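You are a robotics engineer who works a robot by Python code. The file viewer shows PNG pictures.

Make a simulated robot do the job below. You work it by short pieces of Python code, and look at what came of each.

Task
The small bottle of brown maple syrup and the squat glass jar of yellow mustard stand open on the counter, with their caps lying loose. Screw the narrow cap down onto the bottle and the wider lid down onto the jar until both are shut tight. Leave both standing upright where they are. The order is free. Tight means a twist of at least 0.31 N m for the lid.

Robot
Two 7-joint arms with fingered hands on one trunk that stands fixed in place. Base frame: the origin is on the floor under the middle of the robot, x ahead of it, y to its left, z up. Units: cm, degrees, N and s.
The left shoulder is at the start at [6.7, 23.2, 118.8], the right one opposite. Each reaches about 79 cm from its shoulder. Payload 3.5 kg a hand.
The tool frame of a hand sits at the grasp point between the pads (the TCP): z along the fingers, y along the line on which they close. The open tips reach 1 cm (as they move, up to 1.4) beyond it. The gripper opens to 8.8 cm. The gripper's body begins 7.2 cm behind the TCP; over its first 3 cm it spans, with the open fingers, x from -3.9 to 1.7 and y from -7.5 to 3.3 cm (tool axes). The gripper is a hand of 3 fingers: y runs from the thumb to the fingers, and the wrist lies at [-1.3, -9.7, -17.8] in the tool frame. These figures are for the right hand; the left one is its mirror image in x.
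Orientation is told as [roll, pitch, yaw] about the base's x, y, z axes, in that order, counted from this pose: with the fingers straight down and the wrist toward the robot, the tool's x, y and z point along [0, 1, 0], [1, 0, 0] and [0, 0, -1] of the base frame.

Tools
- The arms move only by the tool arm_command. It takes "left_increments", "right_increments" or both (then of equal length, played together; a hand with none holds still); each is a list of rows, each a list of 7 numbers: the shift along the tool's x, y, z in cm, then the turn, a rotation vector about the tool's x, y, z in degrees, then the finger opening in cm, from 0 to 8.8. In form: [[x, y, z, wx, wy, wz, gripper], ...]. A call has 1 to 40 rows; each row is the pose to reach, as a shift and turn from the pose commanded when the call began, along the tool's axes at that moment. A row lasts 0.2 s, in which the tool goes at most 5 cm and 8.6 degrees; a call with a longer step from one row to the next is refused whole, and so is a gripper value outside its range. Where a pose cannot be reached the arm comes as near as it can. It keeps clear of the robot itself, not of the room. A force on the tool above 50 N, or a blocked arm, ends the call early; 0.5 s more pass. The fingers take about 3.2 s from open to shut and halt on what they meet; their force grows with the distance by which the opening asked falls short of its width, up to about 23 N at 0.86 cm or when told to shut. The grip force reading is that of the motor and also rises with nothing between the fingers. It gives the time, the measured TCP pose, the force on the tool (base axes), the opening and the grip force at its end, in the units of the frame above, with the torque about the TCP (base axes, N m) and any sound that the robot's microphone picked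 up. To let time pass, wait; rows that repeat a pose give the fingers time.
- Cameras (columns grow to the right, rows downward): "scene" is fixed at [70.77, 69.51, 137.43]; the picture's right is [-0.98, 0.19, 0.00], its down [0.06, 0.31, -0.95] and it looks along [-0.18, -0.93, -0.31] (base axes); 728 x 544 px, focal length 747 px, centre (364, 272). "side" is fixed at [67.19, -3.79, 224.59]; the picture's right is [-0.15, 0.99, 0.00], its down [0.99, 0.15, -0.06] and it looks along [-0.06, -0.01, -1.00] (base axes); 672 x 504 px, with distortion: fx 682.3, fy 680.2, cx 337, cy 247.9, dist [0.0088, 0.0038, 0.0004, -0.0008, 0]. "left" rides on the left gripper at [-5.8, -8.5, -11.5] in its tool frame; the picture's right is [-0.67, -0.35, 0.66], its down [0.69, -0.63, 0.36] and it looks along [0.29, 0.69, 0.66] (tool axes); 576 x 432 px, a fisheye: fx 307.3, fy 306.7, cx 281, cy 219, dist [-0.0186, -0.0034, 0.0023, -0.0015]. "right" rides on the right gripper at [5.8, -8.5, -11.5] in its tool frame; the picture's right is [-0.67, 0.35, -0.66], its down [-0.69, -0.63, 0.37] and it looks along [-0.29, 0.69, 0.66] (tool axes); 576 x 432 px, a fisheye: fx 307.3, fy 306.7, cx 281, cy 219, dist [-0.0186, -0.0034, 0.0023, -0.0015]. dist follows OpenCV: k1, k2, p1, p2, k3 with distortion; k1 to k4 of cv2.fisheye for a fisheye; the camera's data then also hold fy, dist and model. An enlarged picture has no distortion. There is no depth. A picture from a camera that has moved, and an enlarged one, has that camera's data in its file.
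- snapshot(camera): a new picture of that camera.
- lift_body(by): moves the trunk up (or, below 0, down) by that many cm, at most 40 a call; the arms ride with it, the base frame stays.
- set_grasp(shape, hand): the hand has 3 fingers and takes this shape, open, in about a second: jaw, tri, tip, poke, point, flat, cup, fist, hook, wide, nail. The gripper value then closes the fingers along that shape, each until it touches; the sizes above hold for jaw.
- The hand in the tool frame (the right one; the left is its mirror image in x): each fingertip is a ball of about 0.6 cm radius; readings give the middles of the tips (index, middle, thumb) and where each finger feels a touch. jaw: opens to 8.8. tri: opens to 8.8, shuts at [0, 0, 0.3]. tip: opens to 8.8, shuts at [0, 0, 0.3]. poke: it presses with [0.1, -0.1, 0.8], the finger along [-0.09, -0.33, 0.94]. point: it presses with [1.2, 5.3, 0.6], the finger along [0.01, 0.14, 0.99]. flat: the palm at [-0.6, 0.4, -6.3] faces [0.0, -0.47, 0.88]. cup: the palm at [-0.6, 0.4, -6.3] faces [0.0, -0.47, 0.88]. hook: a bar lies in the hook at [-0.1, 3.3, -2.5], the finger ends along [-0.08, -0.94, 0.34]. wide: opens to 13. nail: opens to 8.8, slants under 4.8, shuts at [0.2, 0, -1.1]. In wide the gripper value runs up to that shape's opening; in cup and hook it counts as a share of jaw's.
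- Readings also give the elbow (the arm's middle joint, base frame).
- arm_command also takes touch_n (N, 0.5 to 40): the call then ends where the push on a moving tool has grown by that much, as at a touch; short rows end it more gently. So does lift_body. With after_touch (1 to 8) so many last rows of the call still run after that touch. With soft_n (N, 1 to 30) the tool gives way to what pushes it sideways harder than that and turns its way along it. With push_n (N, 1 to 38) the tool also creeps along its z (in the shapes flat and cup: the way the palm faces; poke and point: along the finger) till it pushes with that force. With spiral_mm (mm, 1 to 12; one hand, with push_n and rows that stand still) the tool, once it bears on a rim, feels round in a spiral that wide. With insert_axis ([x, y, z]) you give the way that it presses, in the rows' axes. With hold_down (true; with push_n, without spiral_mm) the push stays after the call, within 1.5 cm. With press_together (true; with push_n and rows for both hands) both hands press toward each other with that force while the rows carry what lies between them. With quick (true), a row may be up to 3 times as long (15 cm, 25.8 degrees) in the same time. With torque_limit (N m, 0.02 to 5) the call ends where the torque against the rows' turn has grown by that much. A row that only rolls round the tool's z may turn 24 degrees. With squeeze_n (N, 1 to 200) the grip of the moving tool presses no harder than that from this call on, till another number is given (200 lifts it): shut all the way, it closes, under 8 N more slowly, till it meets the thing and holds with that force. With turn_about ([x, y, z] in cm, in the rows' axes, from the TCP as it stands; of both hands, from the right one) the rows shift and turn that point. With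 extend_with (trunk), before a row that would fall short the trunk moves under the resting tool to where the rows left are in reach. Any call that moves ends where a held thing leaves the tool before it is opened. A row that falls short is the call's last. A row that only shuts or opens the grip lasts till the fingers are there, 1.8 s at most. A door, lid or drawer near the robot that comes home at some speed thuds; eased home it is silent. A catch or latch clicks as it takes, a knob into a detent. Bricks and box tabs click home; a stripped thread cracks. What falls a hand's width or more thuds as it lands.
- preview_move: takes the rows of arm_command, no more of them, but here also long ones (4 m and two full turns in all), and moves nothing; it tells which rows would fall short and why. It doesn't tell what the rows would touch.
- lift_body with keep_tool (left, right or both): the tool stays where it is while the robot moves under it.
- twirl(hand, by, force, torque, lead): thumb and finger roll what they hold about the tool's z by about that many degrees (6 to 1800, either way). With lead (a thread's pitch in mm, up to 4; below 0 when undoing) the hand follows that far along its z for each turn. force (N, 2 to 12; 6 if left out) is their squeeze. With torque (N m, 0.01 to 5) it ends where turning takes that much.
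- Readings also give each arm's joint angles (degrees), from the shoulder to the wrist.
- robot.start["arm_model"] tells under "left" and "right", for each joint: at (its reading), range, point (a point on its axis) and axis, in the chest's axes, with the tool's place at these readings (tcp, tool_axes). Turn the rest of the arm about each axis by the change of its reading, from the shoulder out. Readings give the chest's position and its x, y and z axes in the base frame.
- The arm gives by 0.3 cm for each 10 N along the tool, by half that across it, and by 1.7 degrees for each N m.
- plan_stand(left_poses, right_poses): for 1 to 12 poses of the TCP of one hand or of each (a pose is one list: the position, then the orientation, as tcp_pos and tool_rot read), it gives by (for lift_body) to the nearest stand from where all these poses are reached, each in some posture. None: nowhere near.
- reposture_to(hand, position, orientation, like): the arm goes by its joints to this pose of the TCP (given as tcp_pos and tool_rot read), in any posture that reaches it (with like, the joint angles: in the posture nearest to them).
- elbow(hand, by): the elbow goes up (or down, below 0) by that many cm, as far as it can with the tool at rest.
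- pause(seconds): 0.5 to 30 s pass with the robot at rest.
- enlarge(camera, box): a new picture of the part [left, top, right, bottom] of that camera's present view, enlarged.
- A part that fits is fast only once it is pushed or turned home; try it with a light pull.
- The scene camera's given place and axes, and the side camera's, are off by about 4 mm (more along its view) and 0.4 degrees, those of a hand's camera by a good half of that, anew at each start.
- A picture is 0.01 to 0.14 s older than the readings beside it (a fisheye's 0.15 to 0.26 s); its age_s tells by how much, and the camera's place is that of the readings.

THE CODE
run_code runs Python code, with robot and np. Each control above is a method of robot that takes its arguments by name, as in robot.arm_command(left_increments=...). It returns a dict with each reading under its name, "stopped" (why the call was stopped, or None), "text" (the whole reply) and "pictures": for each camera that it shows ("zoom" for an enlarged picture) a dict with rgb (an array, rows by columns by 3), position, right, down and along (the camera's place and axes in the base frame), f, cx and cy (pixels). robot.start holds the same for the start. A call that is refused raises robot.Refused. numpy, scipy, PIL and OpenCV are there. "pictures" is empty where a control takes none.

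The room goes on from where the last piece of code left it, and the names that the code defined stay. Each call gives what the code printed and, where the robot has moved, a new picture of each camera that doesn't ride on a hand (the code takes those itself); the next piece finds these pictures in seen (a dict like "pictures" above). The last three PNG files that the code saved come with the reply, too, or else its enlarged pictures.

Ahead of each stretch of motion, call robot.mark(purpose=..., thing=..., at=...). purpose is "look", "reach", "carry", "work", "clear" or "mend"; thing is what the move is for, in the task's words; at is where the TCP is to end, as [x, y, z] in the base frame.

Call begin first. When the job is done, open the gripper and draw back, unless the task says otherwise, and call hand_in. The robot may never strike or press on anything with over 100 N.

Request:
begin()

```text
The code runs in /workdir/runs/start0.
time_s: 0.0
left_tcp_pos: [44.27, 19.91, 127.82]
left_tool_rot: [-0.1, 0.0, -0.1]
left_ft_force: [0.2, -0.1, -0.3]
left_ft_torque: [-0.01, 0.01, -0.04]
left_gripper_width: 8.75
left_grip_force: 0.0
left_shape: jaw
left_fingertips: [[-0.55, 4.87, 0.22], [0.97, 4.94, 0.3], [0.04, -5.08, 0.05]]
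left_joint angles: [113.9, 76.6, -56.3, 109.6, 135.3, -122.1, 102.4]
left_elbow: [23.6, 44.29, 132.29]
right_tcp_pos: [47.1, -19.98, 121.33]
right_tool_rot: [0.0, 0.2, 0.0]
right_ft_force: [0.2, 0.2, -0.2]
right_ft_torque: [0.03, -0.01, 0.03]
right_gripper_width: 8.78
right_grip_force: 0.0
right_shape: jaw
right_fingertips: [[0.52, 4.93, 0.21], [-0.88, 5.05, 0.31], [-0.01, -4.97, 0.08]]
right_joint angles: [126.8, 80.5, -86.7, 114.2, -115.3, 93.6, -146.1]
right_elbow: [21.06, -44.67, 134.43]
trunk travel left (down, up): [-24.3, 21.1]
chest position: [0.97, -0.07, 116.73]
chest axes: [[0.9926, -0.0002, -0.1216], [0.0002, 1.0, 0.0], [0.1216, 0.0, 0.9926]]
at 0 s; pictures: scene, side
```

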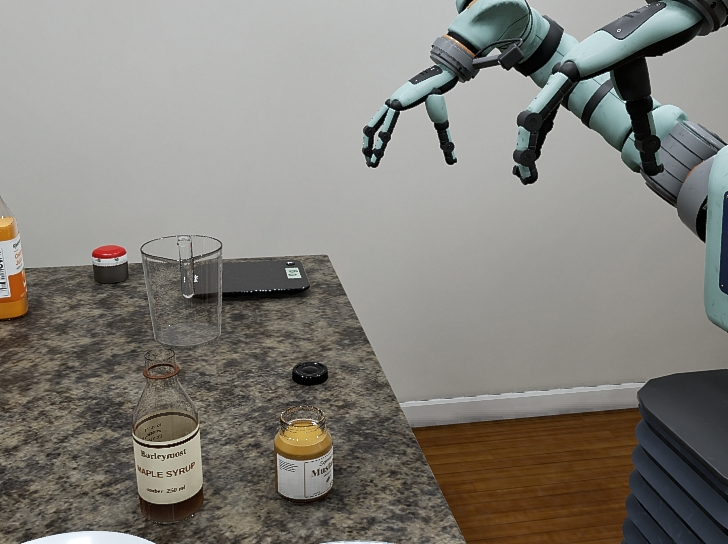

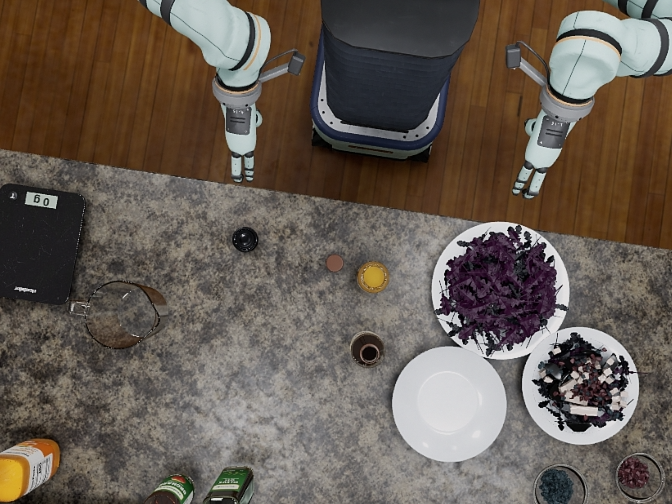

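```python
import numpy as np, cv2
from PIL import Image
print(robot.start.keys())
print(robot.start['arm_model'])
for k,v in robot.start['pictures'].items():
    print(k,{a:b for a,b in v.items() if a!='rgb'})
z1=robot.enlarge(camera='scene',box=[110,330,370,540])
z2=robot.enlarge(camera='side',box=[215,210,415,380])
for z in (z1,z2):
    print({a:(b if a!='rgb' else b.shape) for a,b in z['pictures']['zoom'].items()})
```

```text
dict_keys(['stopped', 'text', 'time_s', 'left_tcp_pos', 'left_tool_rot', 'left_ft_force', 'left_ft_torque', 'left_gripper_width', 'left_grip_force', 'left_shape', 'left_fingertips', 'left_joint angles', 'left_elbow', 'right_tcp_pos', 'right_tool_rot', 'right_ft_force', 'right_ft_torque', 'right_gripper_width', 'right_grip_force', 'right_shape', 'right_fingertips', 'right_joint angles', 'right_elbow', 'trunk travel left (down, up)', 'chest position', 'chest axes', 'pictures', 'arm_model'])
{'left': {'at': [113.88, 76.62, -56.34, 109.56, 135.34, -122.12, 102.37], 'range': [[-66.0, 170.0], [-23.0, 147.0], [-147.0, 147.0], [2.0, 144.0], [-164.0, 164.0], [-164.0, 164.0], [-172.0, 172.0]], 'point': [[3.67, 17.3, 0.09], [5.49, 23.22, 2.77], [9.68, 30.1, 6.86], [20.69, 44.31, 18.23], [24.65, 37.91, 24.19], [29.49, 21.23, 32.92], [33.32, 21.23, 28.97]], 'axis': [[0.0008, -0.9553, -0.2955], [-0.4072, -0.2702, 0.8725], [-0.4638, -0.7618, -0.4524], [0.775, -0.1014, -0.6238], [-0.2492, 0.858, -0.4491], [-0.9555, 0.1851, -0.2298], [-0.696, 0.0006, 0.718]], 'slides': [False, False, False, False, False, False, False], 'tcp': [41.31, 19.95, 16.47], 'tool_axes': [[-0.0002, 1.0, -0.001], [0.9923, 0.0003, 0.1238], [0.1238, -0.0009, -0.9923]]}, 'right': {'at': [126.85, 80.55, -86.66, 114.17, -115.28, 93.59, -146.08], 'range': [[-66.0, 170.0], [-23.0, 147.0], [-147.0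, 147.0], [2.0, 144.0], [-164.0, 164.0], [-164.0, 164.0], [-172.0, 172.0]], 'point': [[3.67, -17.3, 0.09], [5.26, -23.1, 3.14], [8.49, -30.09, 7.86], [17.98, -44.69, 20.09], [24.04, -38.11, 23.56], [33.22, -21.32, 26.95], [37.05, -21.32, 23.0]], 'axis': [[-0.0008, -0.9553, 0.2955], [0.6017, -0.2365, -0.7629], [0.3574, -0.7745, 0.522], [-0.6424, 0.2019, 0.7393], [0.4722, 0.8641, 0.1743], [0.001, 0.7186, -0.6955], [0.6957, -0.0001, -0.7183]], 'slides': [False, False, False, False, False, False, False], 'tcp': [45.03, -20.05, 10.5], 'tool_axes': [[0.0002, 1.0, 0.0], [0.9924, -0.0002, 0.1234], [0.1234, 0.0, -0.9924]]}}
scene {'position': array([ 70.77,  69.51, 137.43]), 'right': array([-0.982 ,  0.1887,  0.    ]), 'down': array([ 0.0594,  0.3092, -0.9491]), 'along': array([-0.1791, -0.9321, -0.3149]), 'f': 747.3, 'cx': 364.0, 'cy': 272.0, 'age_s': 0.098}
right {'position': array([ 38.65, -14.1 , 133.01]), 'right': array([ 0.3484, -0.6705,  0.6549]), 'down': array([-0.6294, -0.6852, -0.3666]), 'along': array([ 0.6946, -0.2844, -0.6608]), 'f': 307.3, 'cx': 281.0, 'cy': 219.0, 'fy': 306.7, 'dist': array([-0.0186, -0.0034,  0.0023, -0.0015]), 'model': 'fisheye', 'age_s': 0.21}
left {'position': array([ 35.66,  13.94, 139.29]), 'right': array([-0.349 , -0.6703, -0.655 ]), 'down': array([-0.6295,  0.6854, -0.366 ]), 'along': array([ 0.6943,  0.2846, -0.661 ]), 'f': 307.3, 'cx': 281.0, 'cy': 219.0, 'fy': 306.7, 'dist': array([-0.0186, -0.0034,  0.0023, -0.0015]), 'model': 'fisheye', 'age_s': 0.178}
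side {'position': array([ 67.19,  -3.79, 224.59]), 'right': array([-0.1516,  0.9884,  0.    ]), 'down': array([ 0.9865,  0.1513, -0.0627]), 'along': array([-0.0619, -0.0095, -0.998 ]), 'f': 682.3, 'cx': 337.0, 'cy': 247.9, 'fy': 680.2, 'dist': array([ 0.0088,  0.0038,  0.0004, -0.0008,  0.    ]), 'model': 'radial', 'age_s': 0.065}
{'position': array([ 70.77,  69.51, 137.43]), 'right': array([-0.982 ,  0.1887,  0.    ]), 'down': array([ 0.0594,  0.3092, -0.9491]), 'along': array([-0.1791, -0.9321, -0.3149]), 'f': 1935.9, 'cx': 685.2, 'cy': -150.2, 'age_s': 0.098, 'rgb': (544, 728, 3)}
{'position': array([ 67.19,  -3.79, 224.59]), 'right': array([-0.1516,  0.9884,  0.    ]), 'down': array([ 0.9865,  0.1513, -0.0627]), 'along': array([-0.0619, -0.0095, -0.998 ]), 'f': 2024.4, 'cx': 401.0, 'cy': 112.6, 'age_s': 0.065, 'rgb': (506, 672, 3)}
at 0 s; pictures: 002_zoom.png, 003_zoom.png
```

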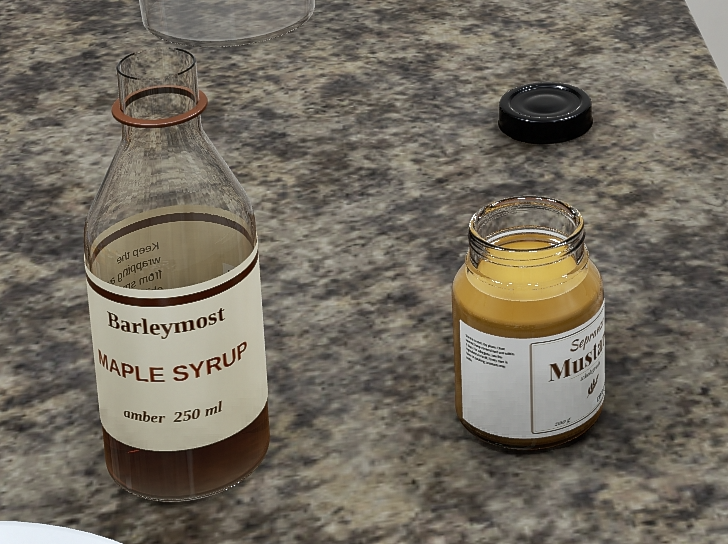

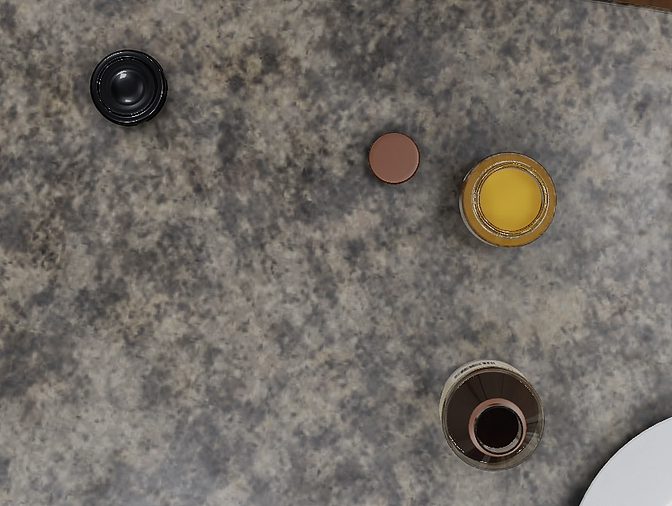

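```python
import os
print(os.getcwd(), os.listdir('.'))
L=robot.snapshot(camera='left')['pictures']['left']; R=robot.snapshot(camera='right')['pictures']['right']
Image.fromarray(np.hstack([L['rgb'],R['rgb']])).save('hands.png')
Z={}
def zoom(cam,box,name=None):
    p=robot.enlarge(camera=cam,box=[int(b) for b in box])['pictures']['zoom']
    if name: Z[name]=p; Image.fromarray(p['rgb']).save(name+'.png')
    return p
zoom('scene',[260,395,360,510],'s_jar');zoom('scene',[120,335,220,410],'s_neck');
```

```text
/workdir/runs/start0 ['now.json', '.link', '.new', '.mark', '.shown', 'printed.txt', 'pics']
at 0 s; pictures: hands.png, s_jar.png, s_neck.png
```

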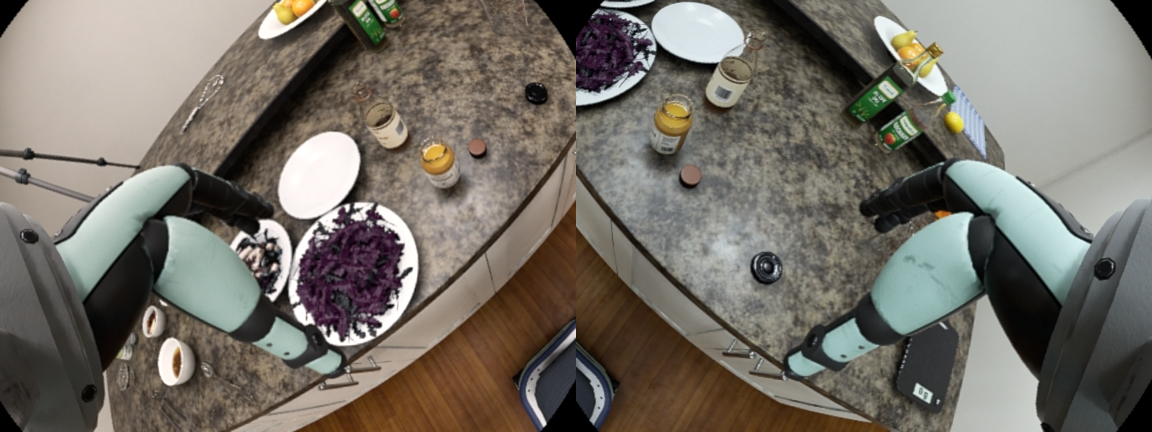

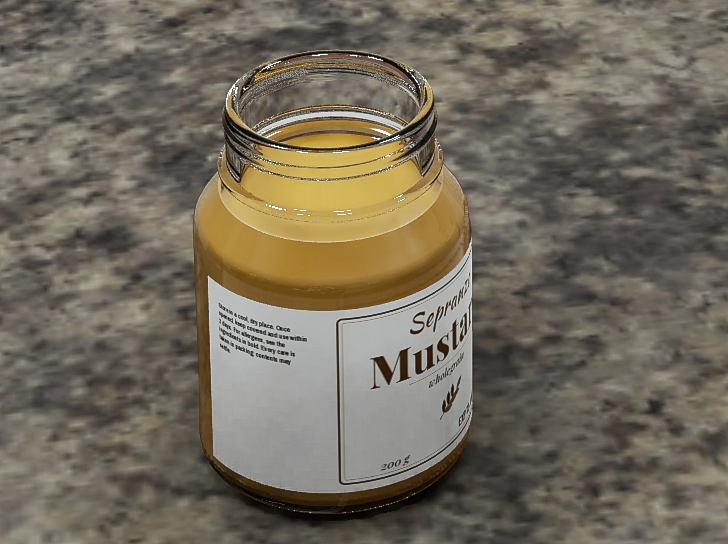

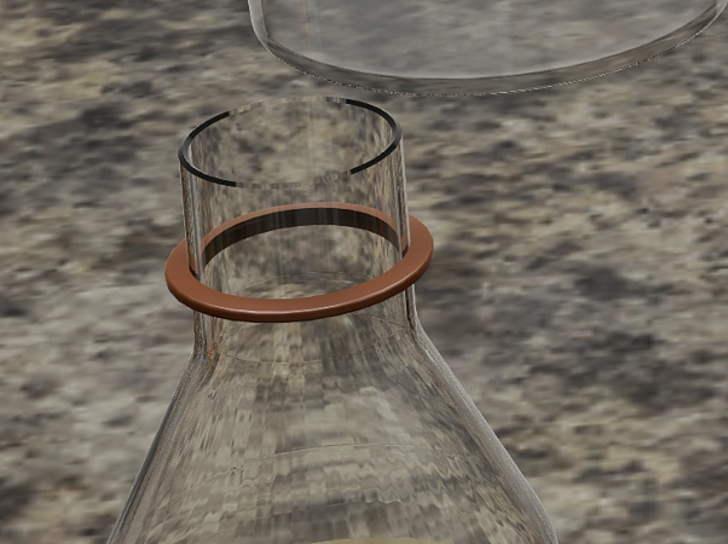

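```python
zoom('side',[315,240,405,308],'t_jar');zoom('side',[325,315,415,383],'t_bot');zoom('side',[205,208,295,276],'t_lid');
for k,p in Z.items(): print(k,p['f'],p['cx'],p['cy'],p['rgb'].shape)
```

```text
s_jar 3535.1 619.4 -581.8 (544, 728, 3)
s_neck 5420.5 1771.1 -457.0 (544, 728, 3)
t_jar 5060.9 165.3 58.7 (506, 672, 3)
t_bot 5060.9 91.3 -499.1 (506, 672, 3)
t_lid 5054.9 980.1 296.6 (506, 672, 3)
at 0 s; pictures: t_jar.png, t_bot.png, t_lid.png
```

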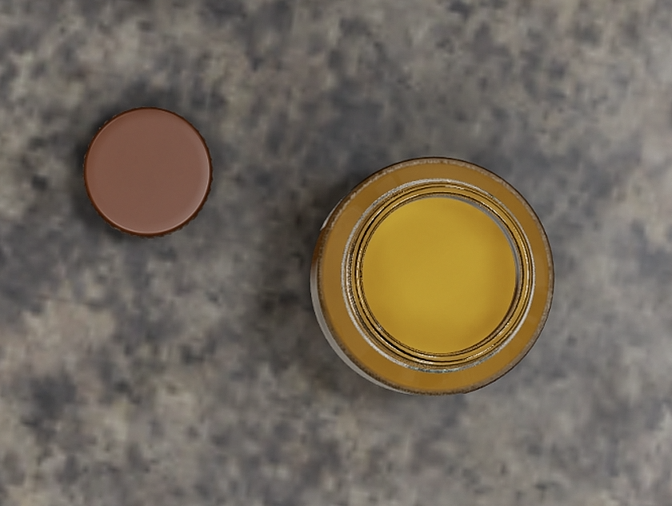

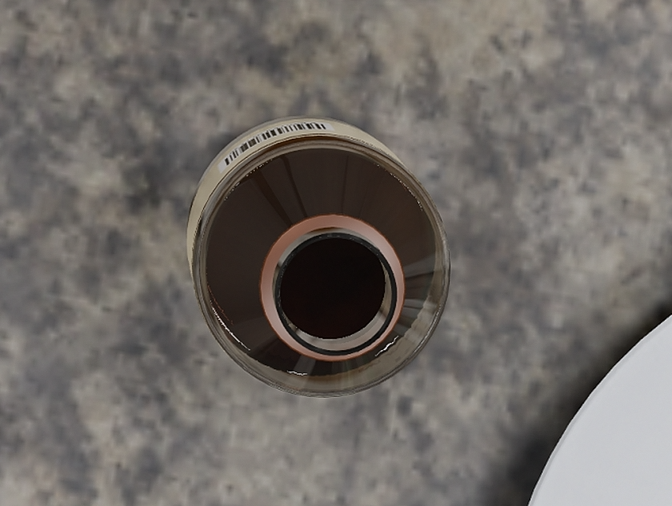

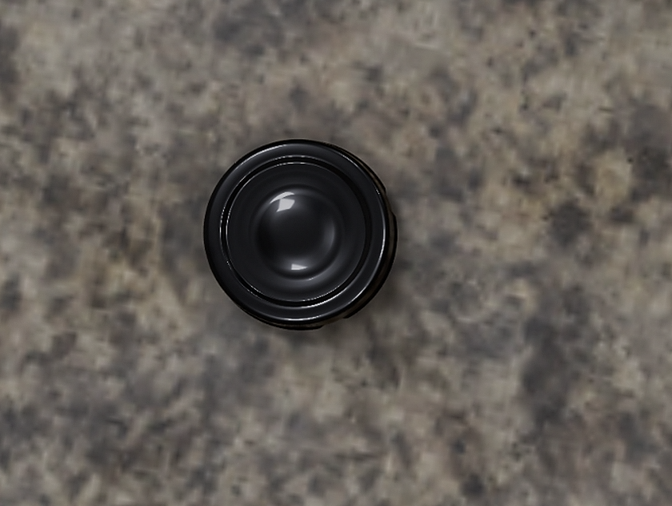

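```python
zoom('scene',[270,345,350,405],'s_lid');zoom('right',[55,85,195,200],'r_cap');zoom('left',[405,115,515,200],'l_cap');
for k,p in Z.items(): print(k,{a:(b if a!='rgb' else b.shape) for a,b in p.items()})
```

```text
s_jar {'position': array([ 70.77,  69.51, 137.43]), 'right': array([-0.982 ,  0.1887,  0.    ]), 'down': array([ 0.0594,  0.3092, -0.9491]), 'along': array([-0.1791, -0.9321, -0.3149]), 'f': 3535.1, 'cx': 619.4, 'cy': -581.8, 'age_s': 0.098, 'rgb': (544, 728, 3)}
s_neck {'position': array([ 70.77,  69.51, 137.43]), 'right': array([-0.982 ,  0.1887,  0.    ]), 'down': array([ 0.0594,  0.3092, -0.9491]), 'along': array([-0.1791, -0.9321, -0.3149]), 'f': 5420.5, 'cx': 1771.1, 'cy': -457.0, 'age_s': 0.098, 'rgb': (544, 728, 3)}
t_jar {'position': array([ 67.19,  -3.79, 224.59]), 'right': array([-0.1516,  0.9884,  0.    ]), 'down': array([ 0.9865,  0.1513, -0.0627]), 'along': array([-0.0619, -0.0095, -0.998 ]), 'f': 5060.9, 'cx': 165.3, 'cy': 58.7, 'age_s': 0.065, 'rgb': (506, 672, 3)}
t_bot {'position': array([ 67.19,  -3.79, 224.59]), 'right': array([-0.1516,  0.9884,  0.    ]), 'down': array([ 0.9865,  0.1513, -0.0627]), 'along': array([-0.0619, -0.0095, -0.998 ]), 'f': 5060.9, 'cx': 91.3, 'cy': -499.1, 'age_s': 0.065, 'rgb': (506, 672, 3)}
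t_lid {'position': array([ 67.19,  -3.79, 224.59]), 'right': array([-0.1516,  0.9884,  0.    ]), 'down': array([ 0.9865,  0.1513, -0.0627]), 'along': array([-0.0619, -0.0095, -0.998 ]), 'f': 5054.9, 'cx': 980.1, 'cy': 296.6, 'age_s': 0.065, 'rgb': (506, 672, 3)}
s_lid {'position': array([ 70.77,  69.51, 137.43]), 'right': array([-0.982 ,  0.1887,  0.    ]), 'down': array([ 0.0594,  0.3092, -0.9491]), 'along': array([-0.1791, -0.9321, -0.3149]), 'f': 6775.6, 'cx': 853.6, 'cy': -661.9, 'age_s': 0.098, 'rgb': (544, 728, 3)}
r_cap {'position': array([ 38.65, -14.1 , 133.01]), 'right': array([ 0.3484, -0.6705,  0.6549]), 'down': array([-0.6294, -0.6852, -0.3666]), 'along': array([ 0.6946, -0.2844, -0.6608]), 'f': 790.9, 'cx': 803.7, 'cy': 551.9, 'age_s': 0.21, 'rgb': (576, 576, 3)}
l_cap {'position': array([ 35.66,  13.94, 139.29]), 'right': array([-0.349 , -0.6703, -0.655 ]), 'down': array([-0.6295,  0.6854, -0.366 ]), 'along': array([ 0.6943,  0.2846, -0.661 ]), 'f': 956.4, 'cx': -410.4, 'cy': 538.8, 'age_s': 0.178, 'rgb': (576, 576, 3)}
at 0 s; pictures: s_lid.png, r_cap.png, l_cap.png
```

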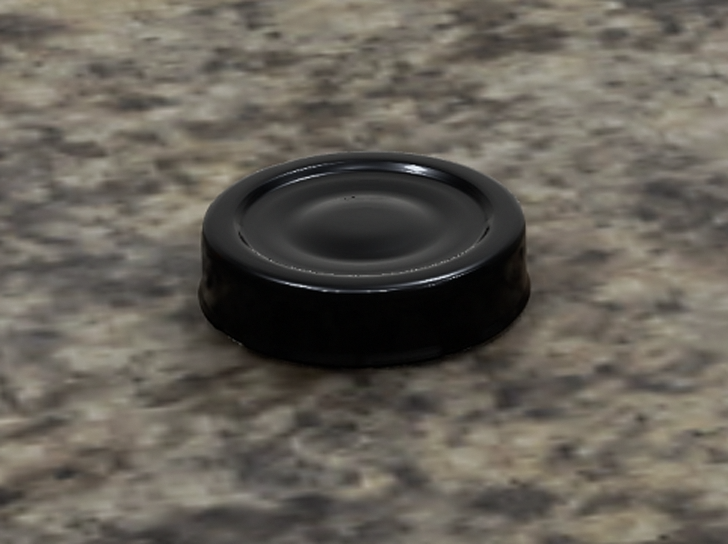

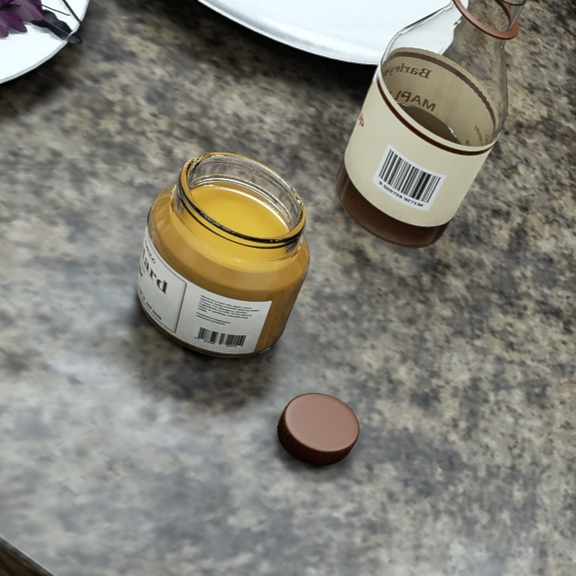

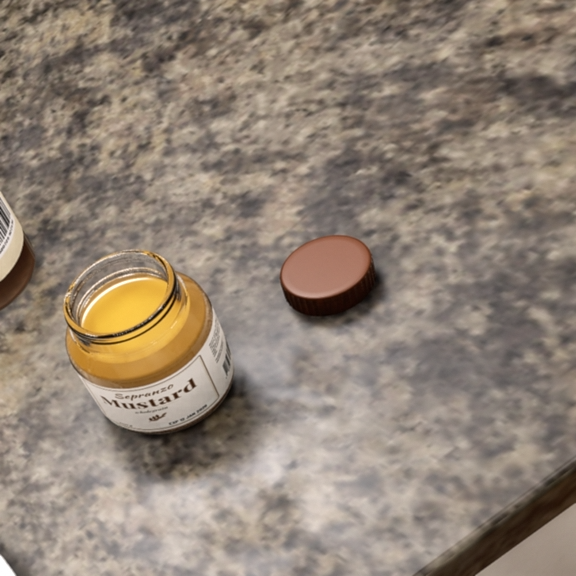

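```python
zoom('right',[155,235,225,300],'r_lid');zoom('left',[505,62,567,124],'l_lid');zoom('right',[140,15,210,85],'r_neck');zoom('left',[335,70,405,140],'l_neck')
Image.fromarray(np.hstack([Z['r_lid']['rgb'],Z['l_lid']['rgb']])).save('a.png')
Image.fromarray(np.hstack([Z['r_neck']['rgb'],Z['l_neck']['rgb']])).save('b.png')
def ray(p,u,v):
    d=p['along']+p['right']*(u-p['cx'])/p['f']+p['down']*(v-p['cy'])/p.get('fy',p['f'])
    return np.array(p['position']),d/np.linalg.norm(d)
def tri(obs):
    A=np.zeros((3,3));b=np.zeros(3);rs=[]
    for k,u,v in obs:
        o,d=ray(Z[k] if isinstance(k,str) else k,u,v);M=np.eye(3)-np.outer(d,d);A+=M;b+=M@o;rs.append((o,M))
    X=np.linalg.solve(A,b)
    return X.round(2),[ (M@(o-X)).round(2) for o,M in rs]
def onz(k,u,v,z):
    o,d=ray(Z[k] if isinstance(k,str) else k,u,v);return o+d*(z-o[2])/d[2]
def proj(p,X):
    X=np.atleast_2d(X)-p['position'];x=X@p['right'];y=X@p['down'];z=X@p['along']
    if p.get('model')=='fisheye':
        r=np.hypot(x,y);th=np.arctan2(r,z);k=p['dist'];td=th*(1+k[0]*th**2+k[1]*th**4+k[2]*th**6+k[3]*th**8)
        return np.c_[p['cx']+p['f']*td*x/r,p['cy']+p['fy']*td*y/r]
    return np.c_[p['cx']+p['f']*x/z,p['cy']+p.get('fy',p['f'])*y/z]
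print('jar mouth',tri([('s_jar',330,100),('t_jar',442,276),('r_cap',243,198),('l_cap',120,294)]))
print('bottle mouth',tri([('s_neck',290,142),('t_bot',336,295)]))
print('lid top',tri([('s_lid',363,222),('t_lid',297,232)]))
print('cap top',tri([('t_jar',148,171),('r_cap',321,422),('l_cap',326,267)]))
```

```text
jar mouth (array([63.85,  2.77, 99.91]), [array([ 0.36, -0.07,  0.06]), array([-0.13, -0.2 , -0.01]), array([-0.11,  0.24,  0.04]), array([-0.12,  0.03, -0.09])])
bottle mouth (array([ 77.26,   3.39, 108.18]), [array([0.18, 0.01, 0.02]), array([-0.18, -0.01, -0.02])])
lid top (array([ 60.28, -23.  ,  92.6 ]), [array([ 0.24, -0.02, -0.01]), array([-0.24,  0.02,  0.01])])
cap top (array([62.01, -4.77, 93.04]), [array([-0.02, -0.27,  0.  ]), array([0.  , 0.15, 0.04]), array([ 0.01,  0.12, -0.04])])
at 0 s; pictures: l_neck.png, a.png, b.png
```

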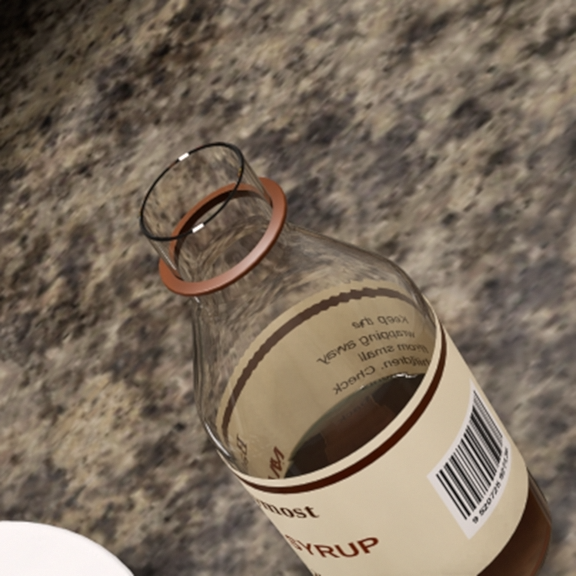

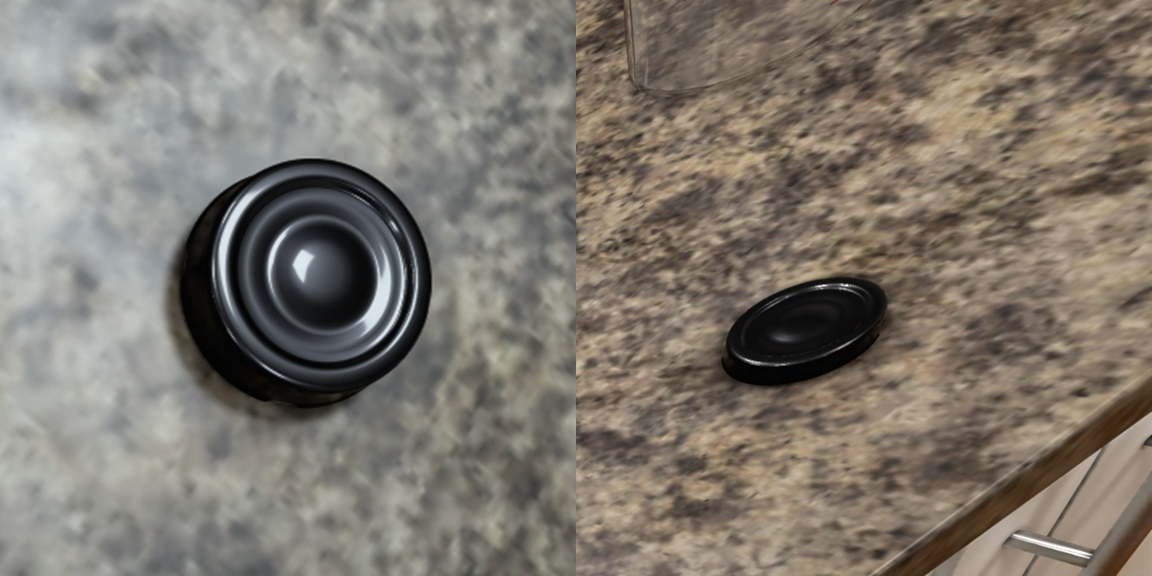

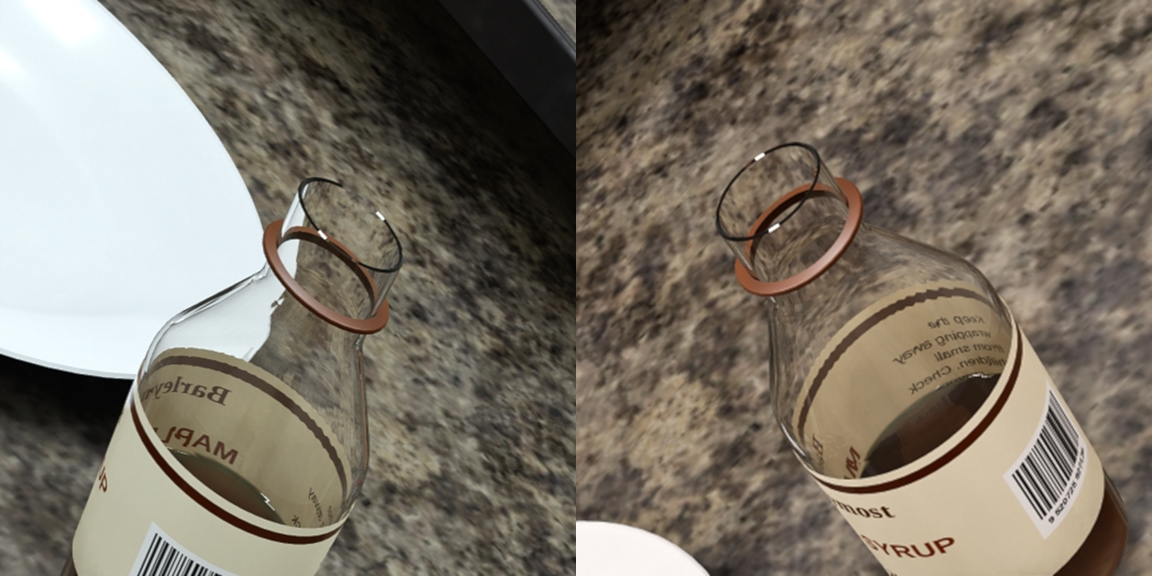

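```python
from scipy.optimize import least_squares
from scipy.spatial.transform import Rotation as Rot
OBS={'jar':[('s_jar',330,100),('t_jar',442,276),('r_cap',243,198),('l_cap',120,294)],
'bot':[('s_neck',290,142),('t_bot',336,295),('r_neck',351,225),('l_neck',192,191.5)],
'lid':[('s_lid',363,222),('t_lid',297,232),('r_lid',321,275),('l_lid',807-576,322)],
'cap':[('t_jar',148,171),('r_cap',321,422),('l_cap',326,267)]}
for k,o in OBS.items(): print(k,tri(o))
cams='stlr'
def corr(p,c):
    q=dict(p);Rm=Rot.from_rotvec(np.radians(c[3:])).as_matrix()
    q['position']=p['position']+c[:3]
    for a in('right','down','along'): q[a]=Rm@p[a]
    return q
names=list(OBS)
def res(x):
    C=x[:24].reshape(4,6);P=x[24:].reshape(-1,3);r=[]
    for i,n in enumerate(names):
        for k,u,v in OBS[n]:
            p=corr(Z[k],C[cams.index(k[0])]);d=np.dot(P[i]-p['position'],p['along'])
            r+=list((proj(p,P[i])[0]-[u,v])/p['f']*d/0.04)
    s=np.array([[.3]*3+[.3]*3]*2+[[.17]*3+[.2]*3]*2)
    return np.r_[r,(C/s).ravel()]
x0=np.r_[np.zeros(24),np.ravel([tri(OBS[n])[0] for n in names])]
s=least_squares(res,x0);C=s.x[:24].reshape(4,6);P0=dict(zip(names,s.x[24:].reshape(-1,3)))
print(C.round(2),{k:v.round(2) for k,v in P0.items()},s.cost)
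ZC={k:corr(p,C[cams.index(k[0])]) for k,p in Z.items()}
def circ(c,r,z=None,n=90):
    t=np.linspace(0,2*np.pi,n);return np.c_[c[0]+r*np.cos(t),c[1]+r*np.sin(t),np.full(n,c[2] if z is None else z)]
def draw(p,curves,col=(0,255,0)):
    im=p['rgb'].copy()
    for c in curves:
        for u,v in proj(p,c):
            if np.isfinite(u) and abs(u)<5000 and abs(v)<5000: cv2.circle(im,(int(round(u)),int(round(v))),1,col,-1)
    return im
for n,k,w in [('jar','s_jar',211),('bot','s_neck',223),('lid','s_lid',324),('lid','t_lid',187),('cap','t_jar',128),('jar','t_jar',234),('bot','t_bot',258)]:
    p=ZC[k];d=np.dot(P0[n]-p['position'],p['along']);print(n,k,w*d/p['f'])
J=P0['jar'];B=P0['bot'];Ld=P0['lid'];Cp=P0['cap']
Image.fromarray(draw(ZC['s_jar'],[circ(J,2.2),circ(J,2.95,91.4),circ(J,2.95,97)])).save('a.png')
Image.fromarray(draw(ZC['s_lid'],[circ(Ld,2.4),circ(Ld,2.5,91.4)])).save('b.png')
Image.fromarray(draw(ZC['r_cap'],[circ(Cp,1.6),circ(Cp,1.66,91.4),circ(B,3.1,91.4),circ(B,3.1,101),circ(J,2.2)])).save('c.png')
```

```text
jar (array([63.85,  2.77, 99.91]), [array([ 0.36, -0.07,  0.06]), array([-0.13, -0.2 , -0.01]), array([-0.11,  0.24,  0.04]), array([-0.12,  0.03, -0.09])])
bot (array([ 77.2 ,   3.59, 108.26]), [array([0.22, 0.01, 0.03]), array([-0.13, -0.22, -0.02]), array([0.  , 0.17, 0.13]), array([-0.09,  0.04, -0.13])])
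lid (array([ 60.21, -22.87,  92.45]), [array([ 0.32, -0.11,  0.16]), array([-0.18, -0.13,  0.03]), array([-0.07,  0.13, -0.06]), array([-0.07,  0.11, -0.12])])
cap (array([62.01, -4.77, 93.04]), [array([-0.02, -0.27,  0.  ]), array([0.  , 0.15, 0.04]), array([ 0.01,  0.12, -0.04])])
[[-0.23  0.16  0.22  0.02  0.14 -0.16]
 [-0.06 -0.02 -0.1   0.09  0.01 -0.08]
 [-0.04  0.    0.14 -0.18 -0.01 -0.08]
 [ 0.14 -0.05 -0.18 -0.11  0.03 -0.03]] {'jar': array([ 63.64,   2.7 , 100.06]), 'bot': array([ 76.97,   3.49, 108.37]), 'lid': array([ 59.93, -22.74,  92.83]), 'cap': array([61.94, -4.84, 93.22])} 5.695147443122866
jar s_jar 4.50446129757623
bot s_neck 2.8668330662236072
lid s_lid 4.883479000334299
lid t_lid 4.882896326652125
cap t_jar 3.3218787618482057
jar t_jar 5.749355905058796
bot t_bot 5.874084891472098
at 0 s; pictures: a.png, b.png, c.png
```

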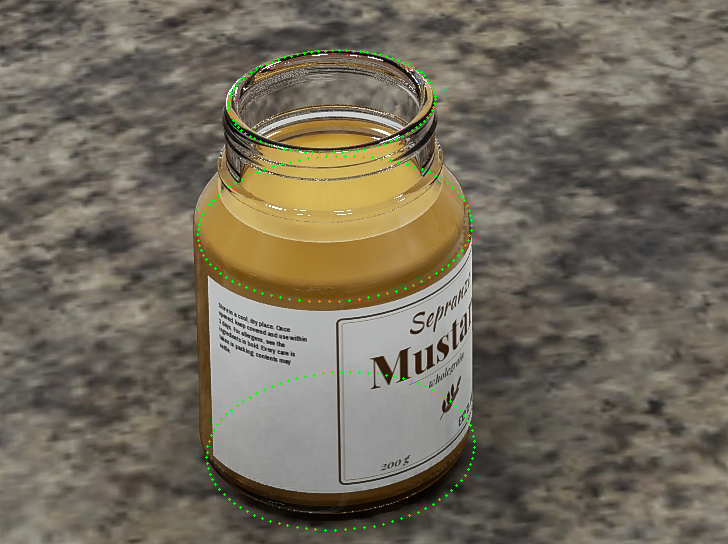

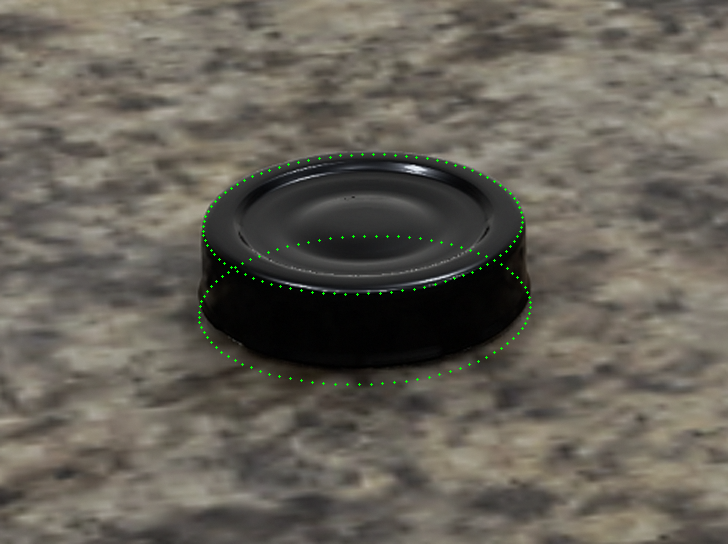

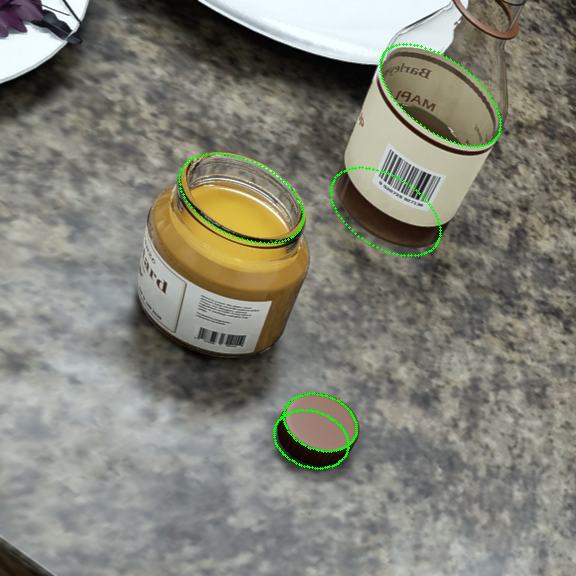

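```python
R0=np.array([[0,1,0],[1,0,0],[0,0,-1.]]).T
def Rm(rpy): return Rot.from_euler('xyz',rpy,degrees=True).as_matrix()@R0
def rpy(R): return Rot.from_matrix(R@R0.T).as_euler('xyz',degrees=True)
print(robot.plan_stand(right_poses=[[77,3.5,109,0,0,20]]))
for nm,p in [('lid',[60,-22.7,92.7]),('jar',[63.6,2.7,100.7]),('cap',[62,-4.8,92.9]),('bot',[77,3.5,109])]:
    out=[]
    for yaw in range(-90,181,15):
        r=robot.plan_stand(right_poses=[p+[0,0,yaw]])
        out.append((yaw,r.get('by')))
    print(nm,out)
```

```text
{'stopped': None, 'text': 'by: None', 'by': None, 'pictures': {}}
lid [(-90, -20.0), (-75, -10.0), (-60, -10.0), (-45, 0.0), (-30, 0.0), (-15, 0.0), (0, 0.0), (15, 0.0), (30, 0.0), (45, -10.0), (60, -10.0), (75, -20.0), (90, -20.0), (105, -20.0), (120, -20.0), (135, -20.0), (150, -20.0), (165, -20.0), (180, None)]
jar [(-90, None), (-75, None), (-60, None), (-45, None), (-30, -10.0), (-15, -10.0), (0, -10.0), (15, -10.0), (30, -10.0), (45, -10.0), (60, -10.0), (75, -20.0), (90, None), (105, None), (120, None), (135, None), (150, None), (165, None), (180, None)]
cap [(-90, -20.0), (-75, -20.0), (-60, -20.0), (-45, -20.0), (-30, -20.0), (-15, -10.0), (0, -10.0), (15, -10.0), (30, -10.0), (45, -10.0), (60, -20.0), (75, -20.0), (90, -20.0), (105, -20.0), (120, -20.0), (135, None), (150, None), (165, None), (180, None)]
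bot [(-90, None), (-75, None), (-60, None), (-45, None), (-30, None), (-15, None), (0, None), (15, None), (30, None), (45, None), (60, None), (75, None), (90, None), (105, None), (120, None), (135, None), (150, None), (165, None), (180, None)]
at 0 s; pictures: scene, side
```

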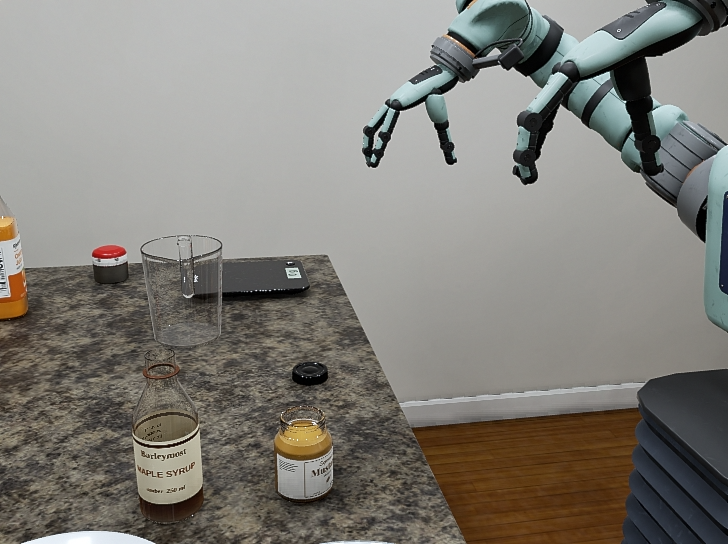

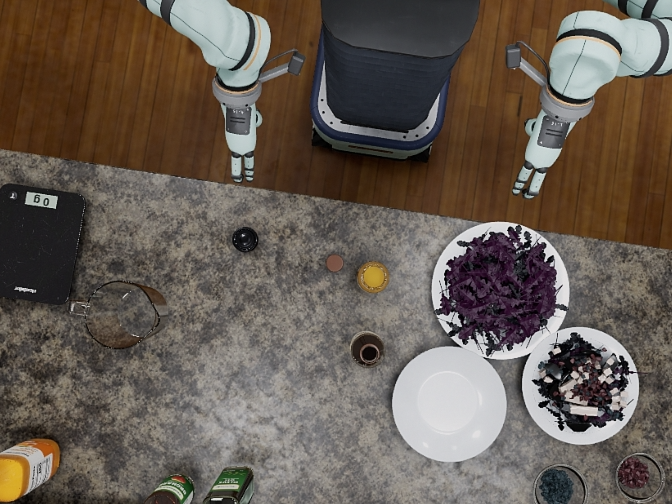

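```python
import time
t=time.time()
for z in (93,101,109):
    out=[]
    for x in range(56,82,2):
        out.append((x,robot.plan_stand(right_poses=[[x,3.5,z,0,0,22]])['by']))
    print(z,out,time.time()-t)
for z in (109,):
    out=[]
    for x in range(66,82,1):
        out.append((x,robot.plan_stand(left_poses=[[x,3.5,z,0,0,-18]])['by']))
    print('left',z,out,time.time()-t)
```

```text
93 [(56, 0.0), (58, -10.0), (60, -10.0), (62, -20.0), (64, -20.0), (66, -20.0), (68, -20.0), (70, -20.0), (72, -20.0), (74, None), (76, None), (78, None), (80, None)] 1.826399564743042
101 [(56, 0.0), (58, -10.0), (60, -10.0), (62, -10.0), (64, -10.0), (66, -10.0), (68, -10.0), (70, -20.0), (72, None), (74, None), (76, None), (78, None), (80, None)] 3.6583945751190186
109 [(56, 0.0), (58, 0.0), (60, -10.0), (62, -10.0), (64, -10.0), (66, -10.0), (68, None), (70, None), (72, None), (74, None), (76, None), (78, None), (80, None)] 5.474420785903931
left 109 [(66, -10.0), (67, -10.0), (68, -10.0), (69, -10.0), (70, None), (71, None), (72, None), (73, None), (74, None), (75, None), (76, None), (77, None), (78, None), (79, None), (80, None), (81, None)] 7.671200752258301
at 0 s; pictures: scene, side
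```

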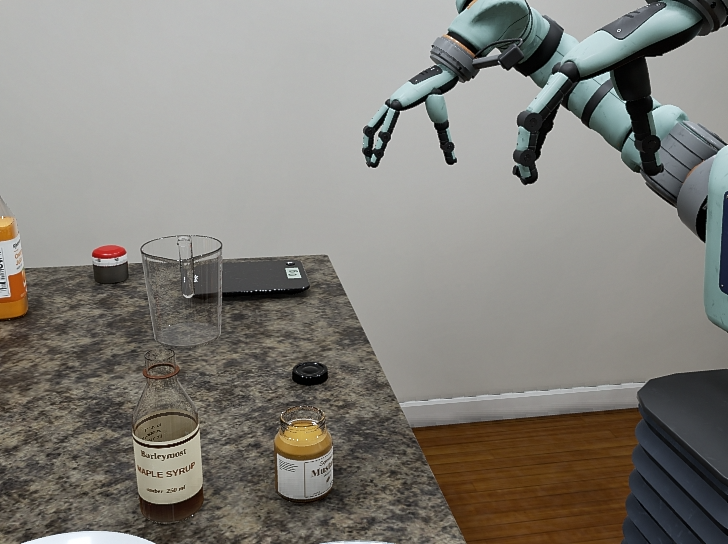

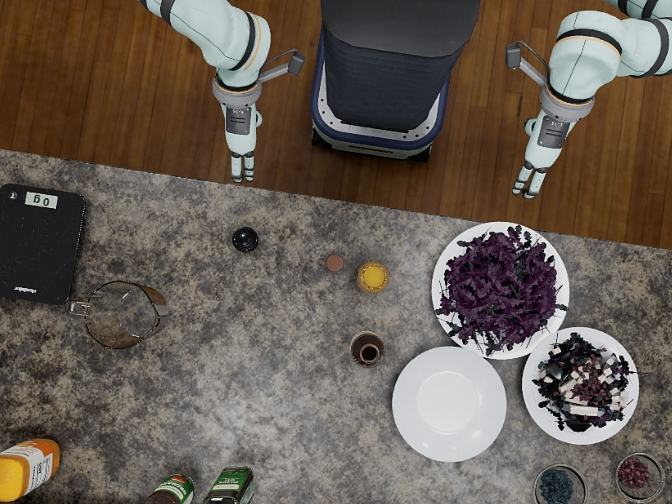

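```python
S=robot.start
CMD={h:(np.array(S[h+'_tcp_pos'],float),Rm(S[h+'_tool_rot'])) for h in('left','right')}
def row(h,p,R,g,base=None):
    p0,R0_=base or CMD[h]
    return [float(v) for v in np.r_[R0_.T@(np.array(p)-p0),Rot.from_matrix(R0_.T@R).as_rotvec(degrees=True),g]]
for x in (62,66,69,72,75,77,80):
    r=robot.preview_move(right_increments=[row('right',[x,3.5,109],Rm([0,0,22]),8)])
    print(x,r['text'])
print(r.keys())
```

```text
62 every row is in reach
right fingertips at the last pose, as now bent (base frame): [[66.4, 5.7, 109.1], [67.0, 4.5, 109.0], [57.4, 1.6, 109.1]]
66 every row is in reach
right fingertips at the last pose, as now bent (base frame): [[70.4, 5.7, 109.1], [71.0, 4.5, 109.0], [61.4, 1.6, 109.2]]
69 right hand would fall short: row 1 (row 1: joint 7 at its end (1 is at the shoulder); short by 2.2 cm and 1.0 degrees; another posture of the arm reaches the last pose; with extend_with the robot looks for a place from which the rows are in reach)
right fingertips at the last pose, as now bent (base frame): [[73.4, 5.7, 109.1], [74.0, 4.5, 109.0], [64.4, 1.6, 109.2]]
72 right hand would fall short: row 1 (row 1: joint 7 at its end (1 is at the shoulder); short by 5.6 cm and 4.0 degrees; no clear posture reaches the last pose from here; it does with the tool turned by [11.0, -28.0, 0.0] degrees about the base axes; with extend_with the robot looks for a place from which the rows are in reach)
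right fingertips at the last pose, as now bent (base frame): [[76.4, 5.7, 109.1], [77.0, 4.5, 109.0], [67.4, 1.6, 109.2]]
75 right hand would fall short: row 1 (row 1: joint 7 at its end (1 is at the shoulder); short by 8.9 cm and 5.0 degrees; no clear posture reaches the last pose from here; with extend_with the robot looks for a place from which the rows are in reach)
right fingertips at the last pose, as now bent (base frame): [[79.4, 5.7, 109.1], [80.0, 4.5, 109.0], [70.4, 1.6, 109.2]]
77 right hand would fall short: row 1 (row 1: joint 7 at its end (1 is at the shoulder); short by 11.0 cm and 7.0 degrees; no clear posture reaches the last pose from here; with extend_with the robot looks for a place from which the rows are in reach)
right fingertips at the last pose, as now bent (base frame): [[81.4, 5.7, 109.1], [82.0, 4.5, 109.0], [72.4, 1.5, 109.2]]
80 right hand would fall short: row 1 (row 1: joint 7 at its end (1 is at the shoulder); short by 14.2 cm and 8.0 degrees; no clear posture reaches the last pose from here; with extend_with the robot looks for a place from which the rows are in reach)
right fingertips at the last pose, as now bent (base frame): [[84.4, 5.7, 109.1], [85.0, 4.5, 109.0], [75.4, 1.5, 109.2]]
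dict_keys(['stopped', 'text', 'right hand would fall short', 'right fingertips at the last pose, as now bent (base frame)', 'pictures'])
at 0 s; pictures: scene, side
```

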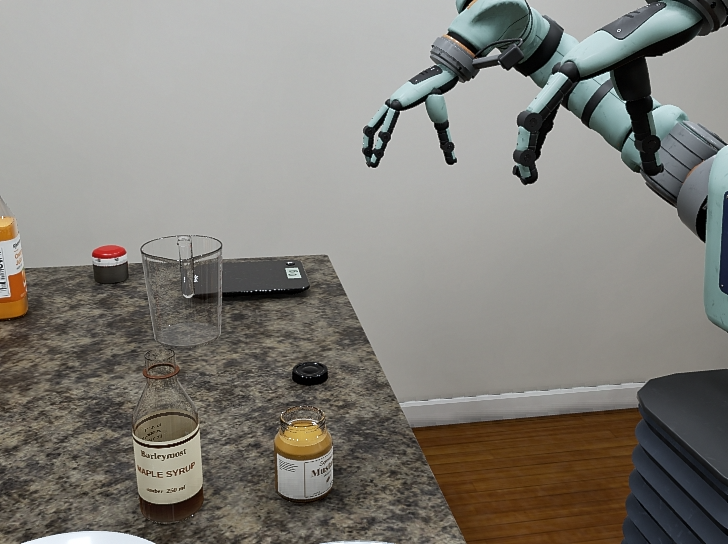

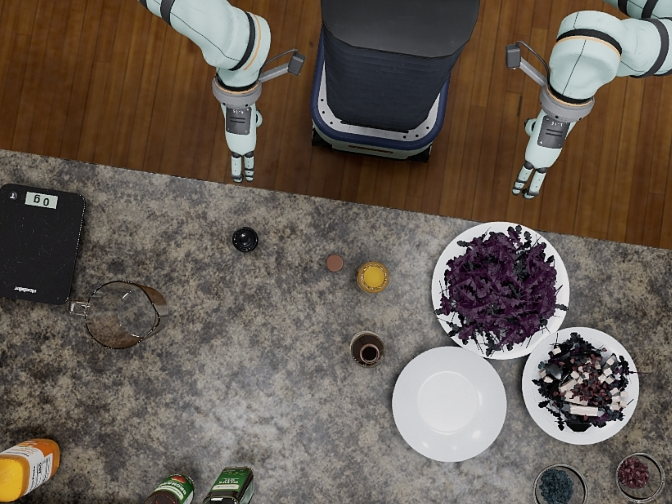

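```python
W={'right':np.array([-1.3,-9.7,-17.8]),'left':np.array([1.3,-9.7,-17.8])}
def stand_w(w,o=[0,-45,0],h='right'):
    p=np.array(w)-Rm(o)@W[h]
    return robot.plan_stand(**{h+'_poses':[[float(v) for v in p]+o]})['by']
t=time.time()
for z in (85,95,105,115,127,135):
    prev='x';out=[]
    for x in np.arange(36,84,1.0):
        b=stand_w([x,-23.2,z])
        if b!=prev: out.append((x,b))
        prev=b
        if b is None and x>55: break
    print(z,out,round(time.time()-t))
```

```text
85 [(np.float64(36.0), 0.0), (np.float64(40.0), -10.0), (np.float64(53.0), -20.0), (np.float64(72.0), None)] 5
95 [(np.float64(36.0), 0.0), (np.float64(48.0), -10.0), (np.float64(57.0), -20.0), (np.float64(73.0), None)] 10
105 [(np.float64(36.0), 0.0), (np.float64(53.0), -10.0), (np.float64(59.0), -20.0), (np.float64(72.0), None)] 16
115 [(np.float64(36.0), 0.0), (np.float64(54.0), -10.0), (np.float64(58.0), -20.0), (np.float64(69.0), None)] 20
127 [(np.float64(36.0), 0.0), (np.float64(54.0), -10.0), (np.float64(64.0), None)] 24
135 [(np.float64(36.0), 0.0), (np.float64(61.0), None)] 28
at 0 s; pictures: scene, side
```

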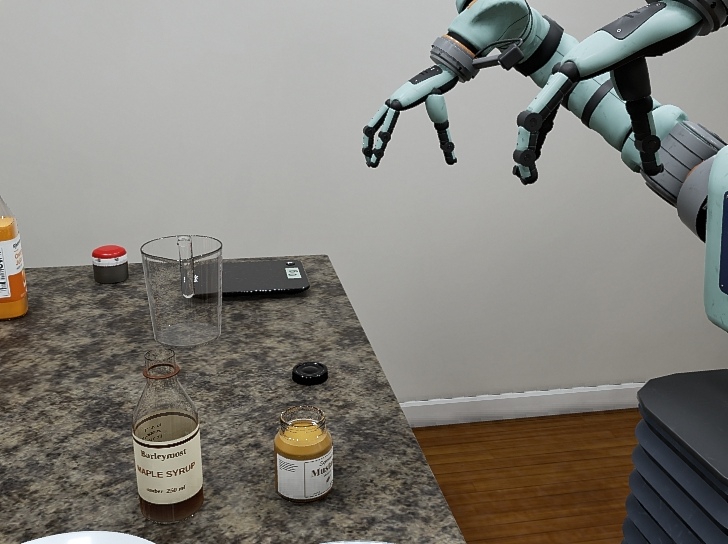

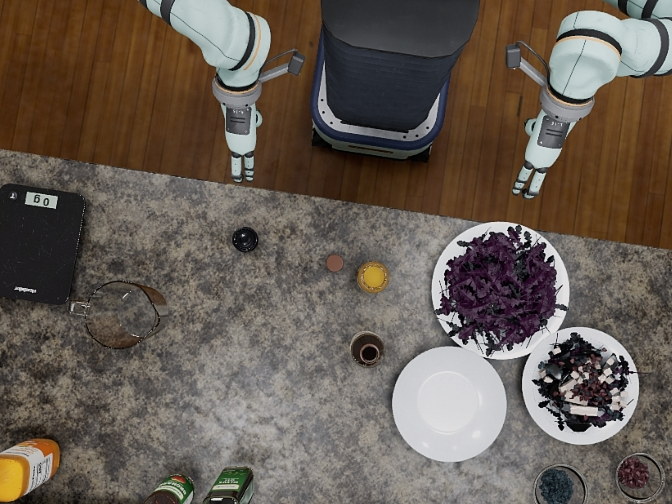

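```python
AM=robot.start['arm_model']
def fk(h,q,S):
    m=AM[h];T=np.eye(4);pts=[]
    for i in range(7):
        a=np.array(m['axis'][i]);a=a/np.linalg.norm(a);p=np.array(m['point'][i])
        pts.append(T[:3,:3]@p+T[:3,3])
        Ri=Rot.from_rotvec(a*np.radians(q[i]-m['at'][i])).as_matrix();Ti=np.eye(4);Ti[:3,:3]=Ri;Ti[:3,3]=p-Ri@p;T=T@Ti
    Cx=np.array(S['chest axes']).T;c=np.array(S['chest position'])
    return Cx@(T[:3,:3]@np.array(m['tcp'])+T[:3,3])+c, Cx@T[:3,:3]@np.array(m['tool_axes']).T,[Cx@p+c for p in pts]
def Rside(a,t):
    a=np.radians(a);t=np.radians(t)
    z=np.array([np.cos(t)*np.cos(a),-np.cos(t)*np.sin(a),-np.sin(t)]);y=np.array([np.sin(a),np.cos(a),0])
    return np.c_[np.cross(y,z),y,z]
def Rtop(yaw): return Rm([0,0,yaw])
print(fk('left',S['left_joint angles'],S)[0], rpy(Rside(50,20)))
def pl(p,R): return [float(v) for v in np.r_[p,rpy(R)]]
print(robot.plan_stand(left_poses=[pl([63.6,2.7,95],Rside(50,20)),pl([77,3.5,99],Rside(70,20)),pl([56,9,99],Rside(60,20))],right_poses=[pl([60,-22.7,92.8],Rtop(30)),pl([63.6,2.7,101],Rtop(60)),pl([63.6,2.7,101],Rtop(-30)),pl([56,9,109],Rtop(60))])['text'])
# top map at counter level
p=corr(zoom('side',[200,170,600,470]),C[1]);im=p['rgb'].copy()
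for x in range(50,101,5):
    for y in range(-30,50,5):
        u,v=proj(p,[x,y,93.5])[0];cv2.circle(im,(int(u),int(v)),2,(255,0,0),-1)
        if x%10==0 and y%10==0: cv2.putText(im,f'{x},{y}',(int(u)+2,int(v)-2),0,0.33,(0,255,255),1)
Image.fromarray(im).resize((1344,1012)).save('a.png')
zoom('right',[0,0,180,130],'r_pl');zoom('left',[270,120,440,360],'l_pl')
```

```text
[ 43.96992322  19.83867653 128.08044378] [-7.00000000e+01  1.27222187e-14  4.00000000e+01]
by: -20.0
at 0 s; pictures: scene, side, a.png, r_pl.png, l_pl.png
```

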